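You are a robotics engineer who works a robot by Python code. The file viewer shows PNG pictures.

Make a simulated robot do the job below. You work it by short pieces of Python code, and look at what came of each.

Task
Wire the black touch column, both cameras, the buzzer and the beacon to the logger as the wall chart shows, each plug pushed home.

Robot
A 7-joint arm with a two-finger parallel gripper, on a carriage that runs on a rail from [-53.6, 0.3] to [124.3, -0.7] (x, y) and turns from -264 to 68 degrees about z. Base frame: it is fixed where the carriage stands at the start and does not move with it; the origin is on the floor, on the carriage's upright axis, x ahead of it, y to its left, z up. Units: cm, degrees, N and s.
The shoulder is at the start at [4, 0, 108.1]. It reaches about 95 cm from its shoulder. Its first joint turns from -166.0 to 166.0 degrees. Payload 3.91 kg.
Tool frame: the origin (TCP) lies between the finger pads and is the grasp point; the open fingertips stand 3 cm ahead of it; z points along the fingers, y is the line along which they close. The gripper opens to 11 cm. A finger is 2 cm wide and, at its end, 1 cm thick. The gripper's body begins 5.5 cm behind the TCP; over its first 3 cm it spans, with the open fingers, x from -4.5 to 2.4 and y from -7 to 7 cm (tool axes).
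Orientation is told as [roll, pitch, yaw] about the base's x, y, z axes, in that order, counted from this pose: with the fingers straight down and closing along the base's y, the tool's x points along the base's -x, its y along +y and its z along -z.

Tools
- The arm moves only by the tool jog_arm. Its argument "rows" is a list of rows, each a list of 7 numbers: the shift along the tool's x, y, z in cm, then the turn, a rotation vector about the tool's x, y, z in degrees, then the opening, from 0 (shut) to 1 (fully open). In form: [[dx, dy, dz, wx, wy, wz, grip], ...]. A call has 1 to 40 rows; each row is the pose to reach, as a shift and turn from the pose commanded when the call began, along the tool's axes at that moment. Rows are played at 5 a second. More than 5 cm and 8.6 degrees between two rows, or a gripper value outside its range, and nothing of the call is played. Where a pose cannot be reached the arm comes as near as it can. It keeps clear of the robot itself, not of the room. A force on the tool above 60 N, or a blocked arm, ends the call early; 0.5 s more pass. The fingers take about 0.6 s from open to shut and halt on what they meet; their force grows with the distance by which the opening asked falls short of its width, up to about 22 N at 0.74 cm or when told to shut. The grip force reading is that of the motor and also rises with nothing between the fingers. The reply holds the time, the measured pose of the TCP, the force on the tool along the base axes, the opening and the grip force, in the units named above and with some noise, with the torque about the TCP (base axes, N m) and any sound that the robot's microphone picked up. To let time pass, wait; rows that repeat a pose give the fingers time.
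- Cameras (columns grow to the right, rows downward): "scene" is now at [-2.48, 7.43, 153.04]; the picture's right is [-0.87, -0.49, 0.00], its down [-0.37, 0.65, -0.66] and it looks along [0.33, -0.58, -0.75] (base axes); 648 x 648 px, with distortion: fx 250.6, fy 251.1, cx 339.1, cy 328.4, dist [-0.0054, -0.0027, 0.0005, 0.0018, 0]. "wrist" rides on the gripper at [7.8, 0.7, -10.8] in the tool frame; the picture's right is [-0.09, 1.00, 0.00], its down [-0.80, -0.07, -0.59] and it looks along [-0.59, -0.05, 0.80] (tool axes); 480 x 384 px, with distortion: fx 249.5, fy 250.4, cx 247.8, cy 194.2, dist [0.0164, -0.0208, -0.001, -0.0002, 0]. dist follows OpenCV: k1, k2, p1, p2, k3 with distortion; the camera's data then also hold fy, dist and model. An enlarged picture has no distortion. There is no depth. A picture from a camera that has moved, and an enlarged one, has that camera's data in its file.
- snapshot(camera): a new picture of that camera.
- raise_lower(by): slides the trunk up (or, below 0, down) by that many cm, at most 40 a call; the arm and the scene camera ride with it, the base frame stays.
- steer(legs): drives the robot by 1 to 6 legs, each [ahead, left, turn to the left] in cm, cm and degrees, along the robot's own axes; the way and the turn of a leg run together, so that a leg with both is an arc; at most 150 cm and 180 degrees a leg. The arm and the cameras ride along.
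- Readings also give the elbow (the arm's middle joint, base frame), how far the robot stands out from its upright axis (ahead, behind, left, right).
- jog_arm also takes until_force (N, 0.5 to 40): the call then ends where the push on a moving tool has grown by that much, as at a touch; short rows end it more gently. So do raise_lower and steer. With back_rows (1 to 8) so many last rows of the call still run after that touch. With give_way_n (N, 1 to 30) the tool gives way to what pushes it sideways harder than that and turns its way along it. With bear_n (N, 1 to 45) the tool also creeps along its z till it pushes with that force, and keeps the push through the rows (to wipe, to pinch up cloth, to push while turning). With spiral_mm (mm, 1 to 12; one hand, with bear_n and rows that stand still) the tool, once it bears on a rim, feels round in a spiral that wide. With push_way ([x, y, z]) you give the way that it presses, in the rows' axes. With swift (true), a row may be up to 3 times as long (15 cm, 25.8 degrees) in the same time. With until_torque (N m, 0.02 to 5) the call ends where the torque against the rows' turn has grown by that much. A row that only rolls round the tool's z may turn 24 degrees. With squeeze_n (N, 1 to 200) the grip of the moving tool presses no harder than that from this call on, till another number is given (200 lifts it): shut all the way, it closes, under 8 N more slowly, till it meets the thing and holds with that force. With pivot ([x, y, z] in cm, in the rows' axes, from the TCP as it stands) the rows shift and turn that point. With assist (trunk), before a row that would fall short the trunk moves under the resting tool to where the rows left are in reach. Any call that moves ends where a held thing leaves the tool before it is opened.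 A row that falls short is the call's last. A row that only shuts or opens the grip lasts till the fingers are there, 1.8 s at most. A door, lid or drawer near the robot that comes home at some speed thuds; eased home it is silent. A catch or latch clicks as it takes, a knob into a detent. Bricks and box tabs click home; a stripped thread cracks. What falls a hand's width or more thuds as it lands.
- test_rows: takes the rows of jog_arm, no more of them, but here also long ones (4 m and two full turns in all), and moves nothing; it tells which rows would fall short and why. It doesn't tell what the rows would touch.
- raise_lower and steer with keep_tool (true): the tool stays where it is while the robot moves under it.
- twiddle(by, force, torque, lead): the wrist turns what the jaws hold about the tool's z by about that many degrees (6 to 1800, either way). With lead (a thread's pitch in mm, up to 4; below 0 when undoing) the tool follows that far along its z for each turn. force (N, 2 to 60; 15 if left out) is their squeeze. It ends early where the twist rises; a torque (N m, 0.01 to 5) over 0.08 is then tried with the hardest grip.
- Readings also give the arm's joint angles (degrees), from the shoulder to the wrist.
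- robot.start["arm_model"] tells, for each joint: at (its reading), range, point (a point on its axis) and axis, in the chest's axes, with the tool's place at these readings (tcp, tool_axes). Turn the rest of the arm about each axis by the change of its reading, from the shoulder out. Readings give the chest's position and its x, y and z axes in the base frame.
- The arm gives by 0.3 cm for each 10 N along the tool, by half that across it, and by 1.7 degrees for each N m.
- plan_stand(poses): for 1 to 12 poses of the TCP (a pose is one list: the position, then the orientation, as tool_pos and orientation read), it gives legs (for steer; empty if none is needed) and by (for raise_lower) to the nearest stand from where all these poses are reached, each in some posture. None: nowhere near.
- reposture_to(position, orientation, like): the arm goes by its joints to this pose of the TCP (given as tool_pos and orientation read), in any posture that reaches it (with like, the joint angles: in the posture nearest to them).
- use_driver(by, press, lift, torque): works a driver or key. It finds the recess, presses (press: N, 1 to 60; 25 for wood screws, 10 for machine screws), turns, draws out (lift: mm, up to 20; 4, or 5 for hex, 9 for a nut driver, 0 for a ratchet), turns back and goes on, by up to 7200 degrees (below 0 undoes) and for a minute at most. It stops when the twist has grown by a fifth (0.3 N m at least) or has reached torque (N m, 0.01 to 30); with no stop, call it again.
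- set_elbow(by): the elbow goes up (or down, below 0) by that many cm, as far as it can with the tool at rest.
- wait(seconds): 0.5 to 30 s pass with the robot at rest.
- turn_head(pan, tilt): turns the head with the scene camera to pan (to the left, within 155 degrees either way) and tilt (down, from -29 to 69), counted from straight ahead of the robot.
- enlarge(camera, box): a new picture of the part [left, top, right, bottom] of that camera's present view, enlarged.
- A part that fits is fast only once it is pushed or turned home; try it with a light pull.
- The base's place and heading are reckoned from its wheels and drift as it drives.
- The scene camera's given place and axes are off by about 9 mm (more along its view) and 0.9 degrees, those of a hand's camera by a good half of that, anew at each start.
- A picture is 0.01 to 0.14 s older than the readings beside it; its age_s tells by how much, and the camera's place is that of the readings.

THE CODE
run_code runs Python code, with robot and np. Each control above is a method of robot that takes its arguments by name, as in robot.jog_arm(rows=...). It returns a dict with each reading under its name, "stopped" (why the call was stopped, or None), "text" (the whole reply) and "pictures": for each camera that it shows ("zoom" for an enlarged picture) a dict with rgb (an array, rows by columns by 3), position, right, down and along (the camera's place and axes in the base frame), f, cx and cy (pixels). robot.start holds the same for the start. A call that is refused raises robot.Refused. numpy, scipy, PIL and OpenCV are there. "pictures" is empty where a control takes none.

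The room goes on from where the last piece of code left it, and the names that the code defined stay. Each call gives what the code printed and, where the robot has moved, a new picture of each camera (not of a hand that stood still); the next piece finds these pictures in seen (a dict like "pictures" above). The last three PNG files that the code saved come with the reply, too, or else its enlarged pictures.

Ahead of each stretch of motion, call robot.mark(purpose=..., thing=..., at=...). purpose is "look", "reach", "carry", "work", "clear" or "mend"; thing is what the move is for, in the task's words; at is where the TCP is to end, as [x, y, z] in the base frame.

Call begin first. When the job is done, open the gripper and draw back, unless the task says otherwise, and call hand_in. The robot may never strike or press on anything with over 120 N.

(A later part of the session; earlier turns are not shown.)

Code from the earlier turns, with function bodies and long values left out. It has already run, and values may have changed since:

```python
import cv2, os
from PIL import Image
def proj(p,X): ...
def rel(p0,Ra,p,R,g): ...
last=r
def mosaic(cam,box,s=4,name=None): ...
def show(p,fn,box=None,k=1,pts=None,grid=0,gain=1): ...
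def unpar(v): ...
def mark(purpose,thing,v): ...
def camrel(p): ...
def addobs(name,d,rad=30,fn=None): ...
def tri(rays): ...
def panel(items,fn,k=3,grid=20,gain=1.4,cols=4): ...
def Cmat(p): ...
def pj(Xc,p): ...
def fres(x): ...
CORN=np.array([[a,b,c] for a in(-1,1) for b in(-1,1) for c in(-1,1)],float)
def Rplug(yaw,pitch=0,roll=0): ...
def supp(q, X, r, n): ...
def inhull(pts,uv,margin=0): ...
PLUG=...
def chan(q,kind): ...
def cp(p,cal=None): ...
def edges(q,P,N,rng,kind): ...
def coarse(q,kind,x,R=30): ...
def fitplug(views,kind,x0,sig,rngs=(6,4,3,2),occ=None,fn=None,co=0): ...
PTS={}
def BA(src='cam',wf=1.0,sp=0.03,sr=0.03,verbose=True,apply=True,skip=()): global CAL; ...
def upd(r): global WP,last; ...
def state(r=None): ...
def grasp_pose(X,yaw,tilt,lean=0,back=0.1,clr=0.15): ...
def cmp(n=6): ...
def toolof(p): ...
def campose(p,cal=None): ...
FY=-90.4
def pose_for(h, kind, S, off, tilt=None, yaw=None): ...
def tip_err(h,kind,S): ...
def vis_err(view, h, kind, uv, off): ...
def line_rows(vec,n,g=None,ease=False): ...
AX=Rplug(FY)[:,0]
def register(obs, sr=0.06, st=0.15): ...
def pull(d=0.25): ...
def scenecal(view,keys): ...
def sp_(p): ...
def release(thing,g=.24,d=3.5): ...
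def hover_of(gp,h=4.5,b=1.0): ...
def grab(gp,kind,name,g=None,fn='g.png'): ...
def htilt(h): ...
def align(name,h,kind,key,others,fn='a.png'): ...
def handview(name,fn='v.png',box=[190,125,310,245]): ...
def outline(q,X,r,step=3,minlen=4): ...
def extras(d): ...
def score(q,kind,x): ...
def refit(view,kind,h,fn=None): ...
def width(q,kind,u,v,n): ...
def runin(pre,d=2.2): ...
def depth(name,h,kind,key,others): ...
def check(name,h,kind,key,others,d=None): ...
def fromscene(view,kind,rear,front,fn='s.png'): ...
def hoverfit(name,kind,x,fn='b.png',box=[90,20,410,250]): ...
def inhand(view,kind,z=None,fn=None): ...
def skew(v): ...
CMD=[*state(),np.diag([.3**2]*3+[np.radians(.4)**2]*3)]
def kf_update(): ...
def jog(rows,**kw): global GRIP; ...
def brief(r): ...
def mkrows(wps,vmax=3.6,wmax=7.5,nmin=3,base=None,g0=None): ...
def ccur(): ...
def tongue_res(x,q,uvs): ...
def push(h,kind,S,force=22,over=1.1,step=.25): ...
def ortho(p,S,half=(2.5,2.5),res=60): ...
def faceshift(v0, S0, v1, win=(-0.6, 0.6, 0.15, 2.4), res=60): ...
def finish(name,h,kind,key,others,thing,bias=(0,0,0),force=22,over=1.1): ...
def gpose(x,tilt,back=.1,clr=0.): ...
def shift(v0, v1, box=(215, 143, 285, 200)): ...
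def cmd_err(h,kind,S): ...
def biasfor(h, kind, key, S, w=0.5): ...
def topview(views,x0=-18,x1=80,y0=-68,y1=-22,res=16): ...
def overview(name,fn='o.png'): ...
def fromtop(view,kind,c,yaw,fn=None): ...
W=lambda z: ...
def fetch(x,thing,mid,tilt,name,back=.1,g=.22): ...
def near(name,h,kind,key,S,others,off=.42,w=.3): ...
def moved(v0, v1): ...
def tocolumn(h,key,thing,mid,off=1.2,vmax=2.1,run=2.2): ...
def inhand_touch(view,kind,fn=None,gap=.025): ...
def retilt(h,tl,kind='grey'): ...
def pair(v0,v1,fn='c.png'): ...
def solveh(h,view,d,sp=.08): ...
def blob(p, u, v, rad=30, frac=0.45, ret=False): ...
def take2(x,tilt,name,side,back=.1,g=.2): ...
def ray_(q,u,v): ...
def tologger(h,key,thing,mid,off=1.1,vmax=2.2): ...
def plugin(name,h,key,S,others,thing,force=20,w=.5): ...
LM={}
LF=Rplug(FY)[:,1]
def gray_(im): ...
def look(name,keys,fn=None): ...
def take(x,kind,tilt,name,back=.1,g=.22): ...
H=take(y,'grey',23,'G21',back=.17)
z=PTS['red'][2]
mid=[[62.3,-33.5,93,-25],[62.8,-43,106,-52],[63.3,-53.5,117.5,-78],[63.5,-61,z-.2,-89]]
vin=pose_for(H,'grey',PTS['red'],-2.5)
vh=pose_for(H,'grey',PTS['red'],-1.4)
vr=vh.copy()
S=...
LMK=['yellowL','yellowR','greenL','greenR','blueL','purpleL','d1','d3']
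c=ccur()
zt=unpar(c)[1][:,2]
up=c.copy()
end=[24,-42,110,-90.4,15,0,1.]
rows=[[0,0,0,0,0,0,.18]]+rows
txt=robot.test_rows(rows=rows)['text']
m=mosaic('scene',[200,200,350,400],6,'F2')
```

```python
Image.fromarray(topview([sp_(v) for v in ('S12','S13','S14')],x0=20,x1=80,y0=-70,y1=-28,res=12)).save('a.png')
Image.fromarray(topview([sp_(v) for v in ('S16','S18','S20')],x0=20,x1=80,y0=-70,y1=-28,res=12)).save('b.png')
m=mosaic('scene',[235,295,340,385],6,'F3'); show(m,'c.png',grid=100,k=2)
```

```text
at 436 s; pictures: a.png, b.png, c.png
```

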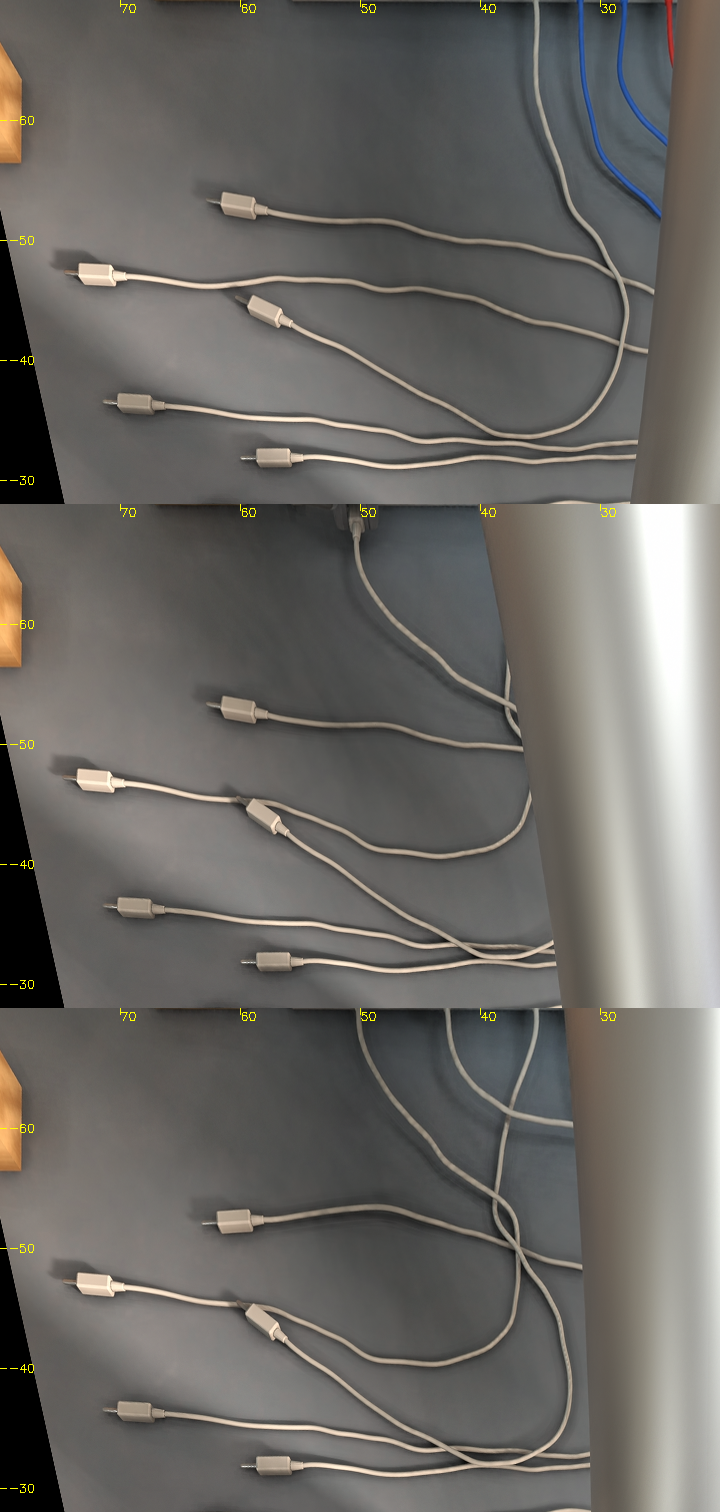

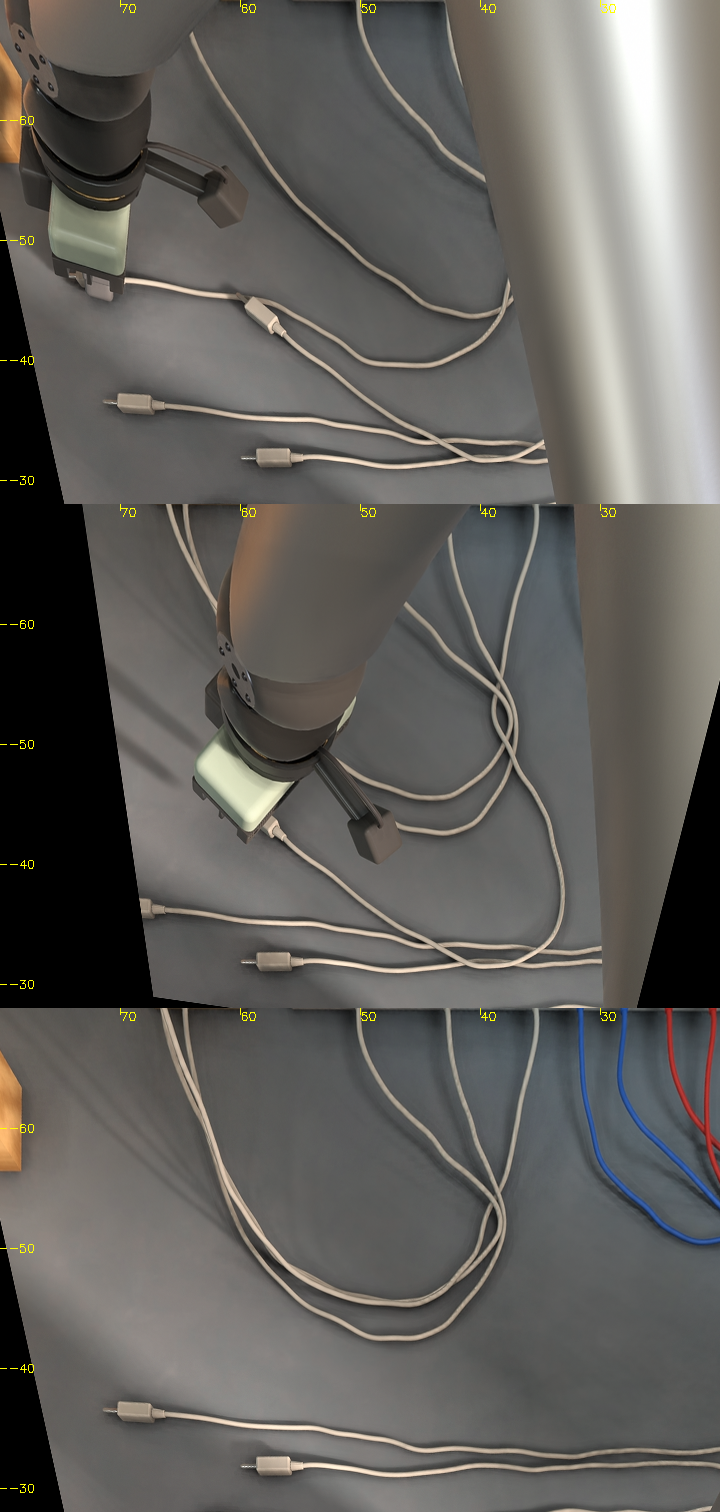

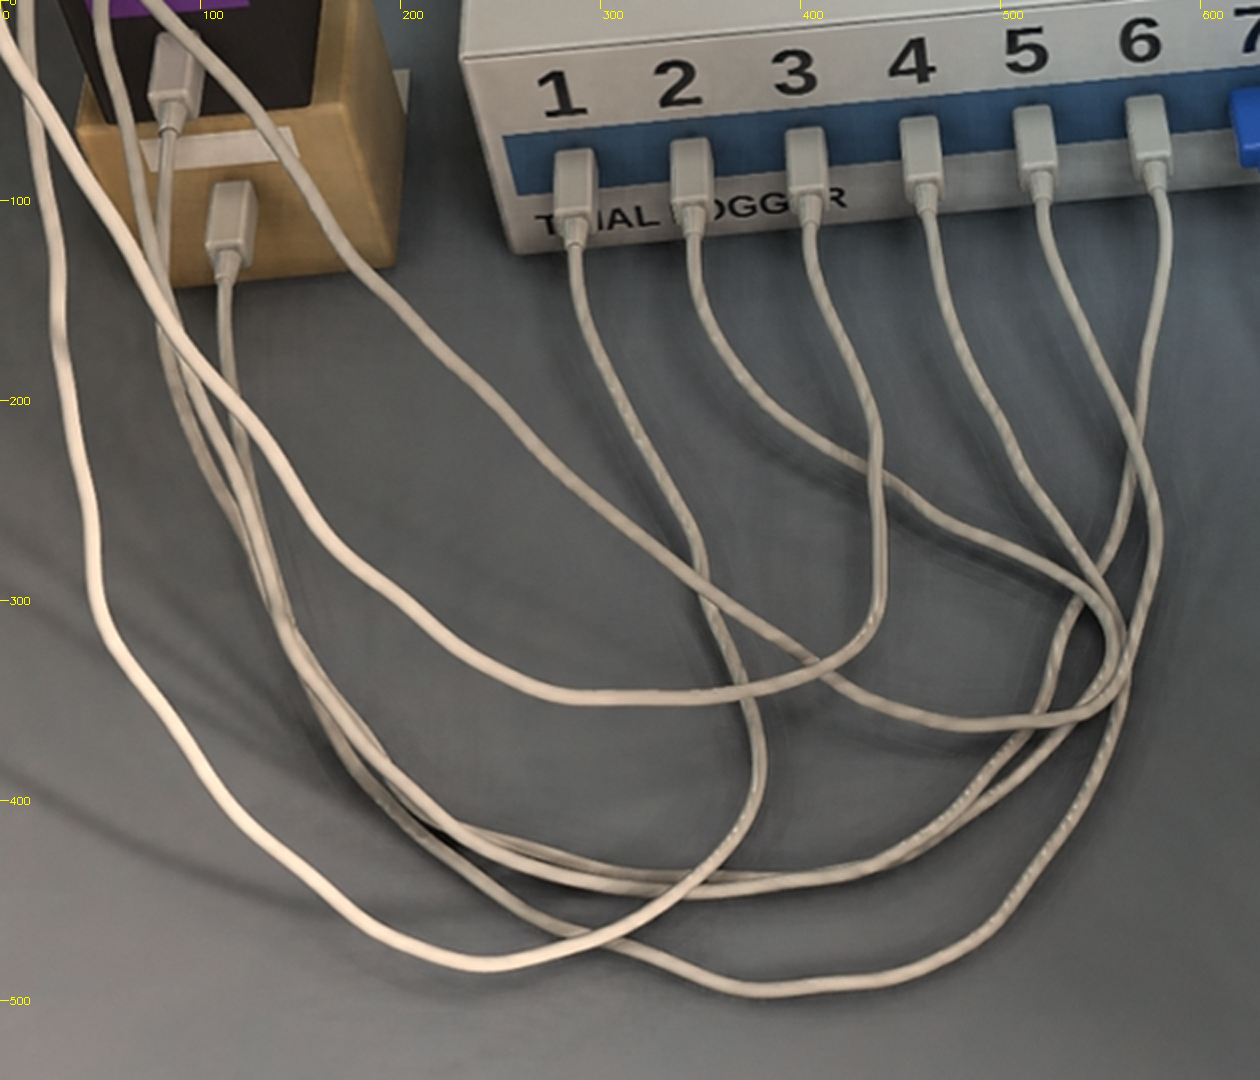

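```python
m=mosaic('scene',[245,140,415,255],5,'F4'); show(m,'a.png',grid=200)
q=sp_('F2'); d=PLUG['grey']; it=[]
for k in ('red','yellow','green','blue','purple','white','p1','p2','p3','p4','p5','p6'):
    c=PTS[k]-AX*d['L']/2; x=np.r_[c,FY,0,0]
    xf=fitplug([q],'grey',x,[.02,.5,.02,.3,.3,.3,.005,.005,.005],rngs=(2,1.5))
    print(k,'out by',round(float((c-xf[:3])@AX),2),end='; ')
    P,_,_=outline(q,c+(CORN*(np.array([d['L'],d['W'],d['H']])/2-d['r']))@Rplug(FY).T,d['r'],step=8); cc=P.mean(0); it.append((q,(int(cc[0]),int(cc[1])),(100,100),P))
panel(it[:6],'b.png',k=2.5,grid=500,gain=1.3); panel(it[6:],'c.png',k=2.5,grid=500,gain=1.3)
```

```text
red out by 0.19; yellow out by 0.15; green out by 0.14; blue out by 0.14; purple out by 0.08; white out by 0.1; p1 out by 0.07; p2 out by 0.03; p3 out by 0.06; p4 out by 0.05; p5 out by 0.01; p6 out by 0.05;
at 436 s; pictures: a.png, b.png, c.png
```

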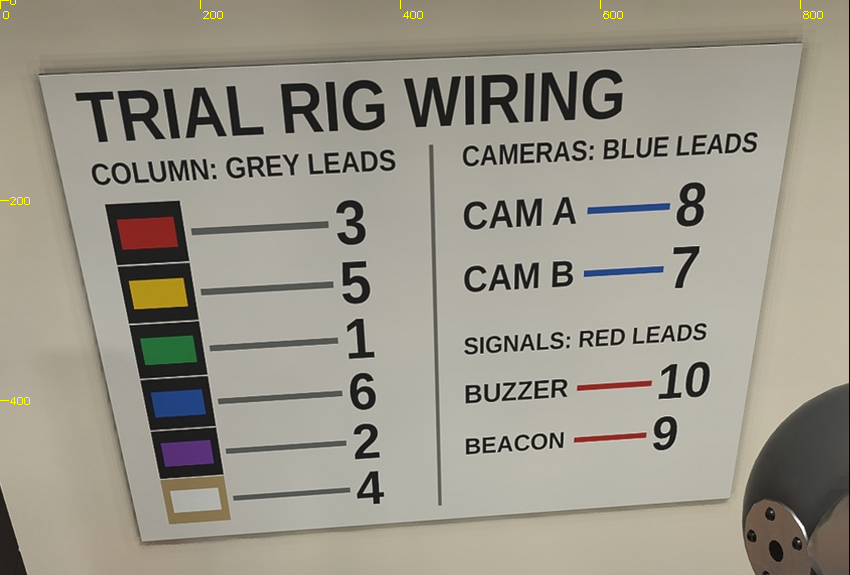

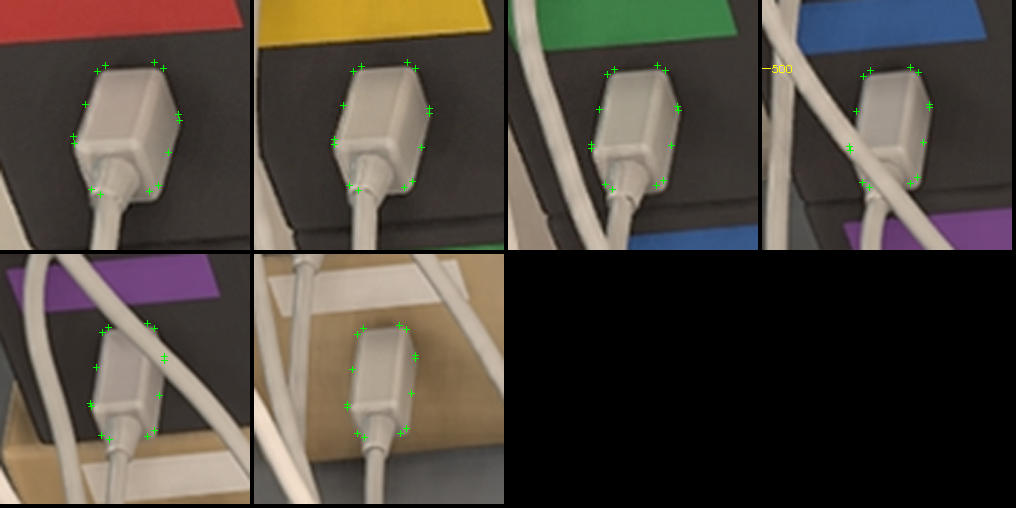

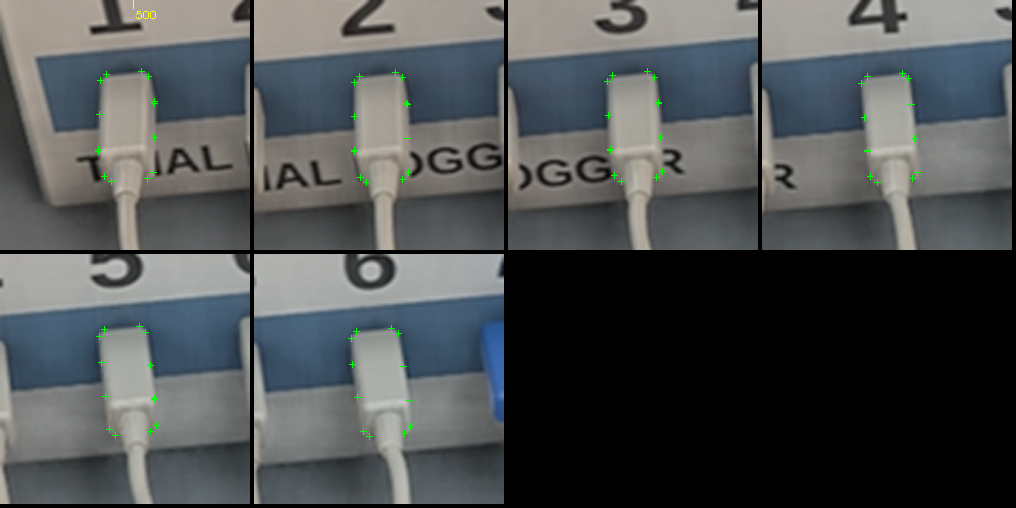

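```python
def ortho_s(q,S,half,res=50):
    X,Z=np.meshgrid(np.arange(-half[0],half[0],1/res),np.arange(-half[1],half[1],1/res)); P=S+X.reshape(-1,1)*LF+Z.reshape(-1,1)*np.array([0,0,1.])
    uv=proj(q,P).reshape(*X.shape,2).astype(np.float32); return cv2.remap(q['rgb'],uv[...,0],uv[...,1],cv2.INTER_CUBIC)
for k in ('red','yellow','green','blue','purple'):
    T,hf=LM[k+'R']; B=gray_(ortho_s(q,PTS[k+'R'],(hf[0]+.5,hf[1]+.5))); sc=cv2.matchTemplate(B,T,cv2.TM_CCOEFF_NORMED); j,i=np.unravel_index(sc.argmax(),sc.shape)
    dd=(i-25)/50*LF+np.array([0,0,(j-25)/50]); c=PTS[k]+dd-AX*d['L']/2
    xf=fitplug([q],'grey',np.r_[c,FY,0,0],[.02,.5,.005,.3,.3,.3,.005,.005,.005],rngs=(2,1.5))
    print(k,'label offset',dd,round(float(sc.max()),2),'plug out by',round(float((c-xf[:3])@AX),2))
```

```text
red label offset [ 0.04 -0.   -0.1 ] 0.99 plug out by 0.04
yellow label offset [ 0.02 -0.   -0.1 ] 0.99 plug out by 0.0
green label offset [ 0.02 -0.   -0.08] 0.99 plug out by 0.04
blue label offset [ 0.    0.   -0.06] 0.98 plug out by 0.08
purple label offset [ 0.    0.   -0.06] 0.99 plug out by 0.04
at 436 s; pictures: none, as the robot has not moved
```

Request:
hand_in()

```text
Handed in.
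```

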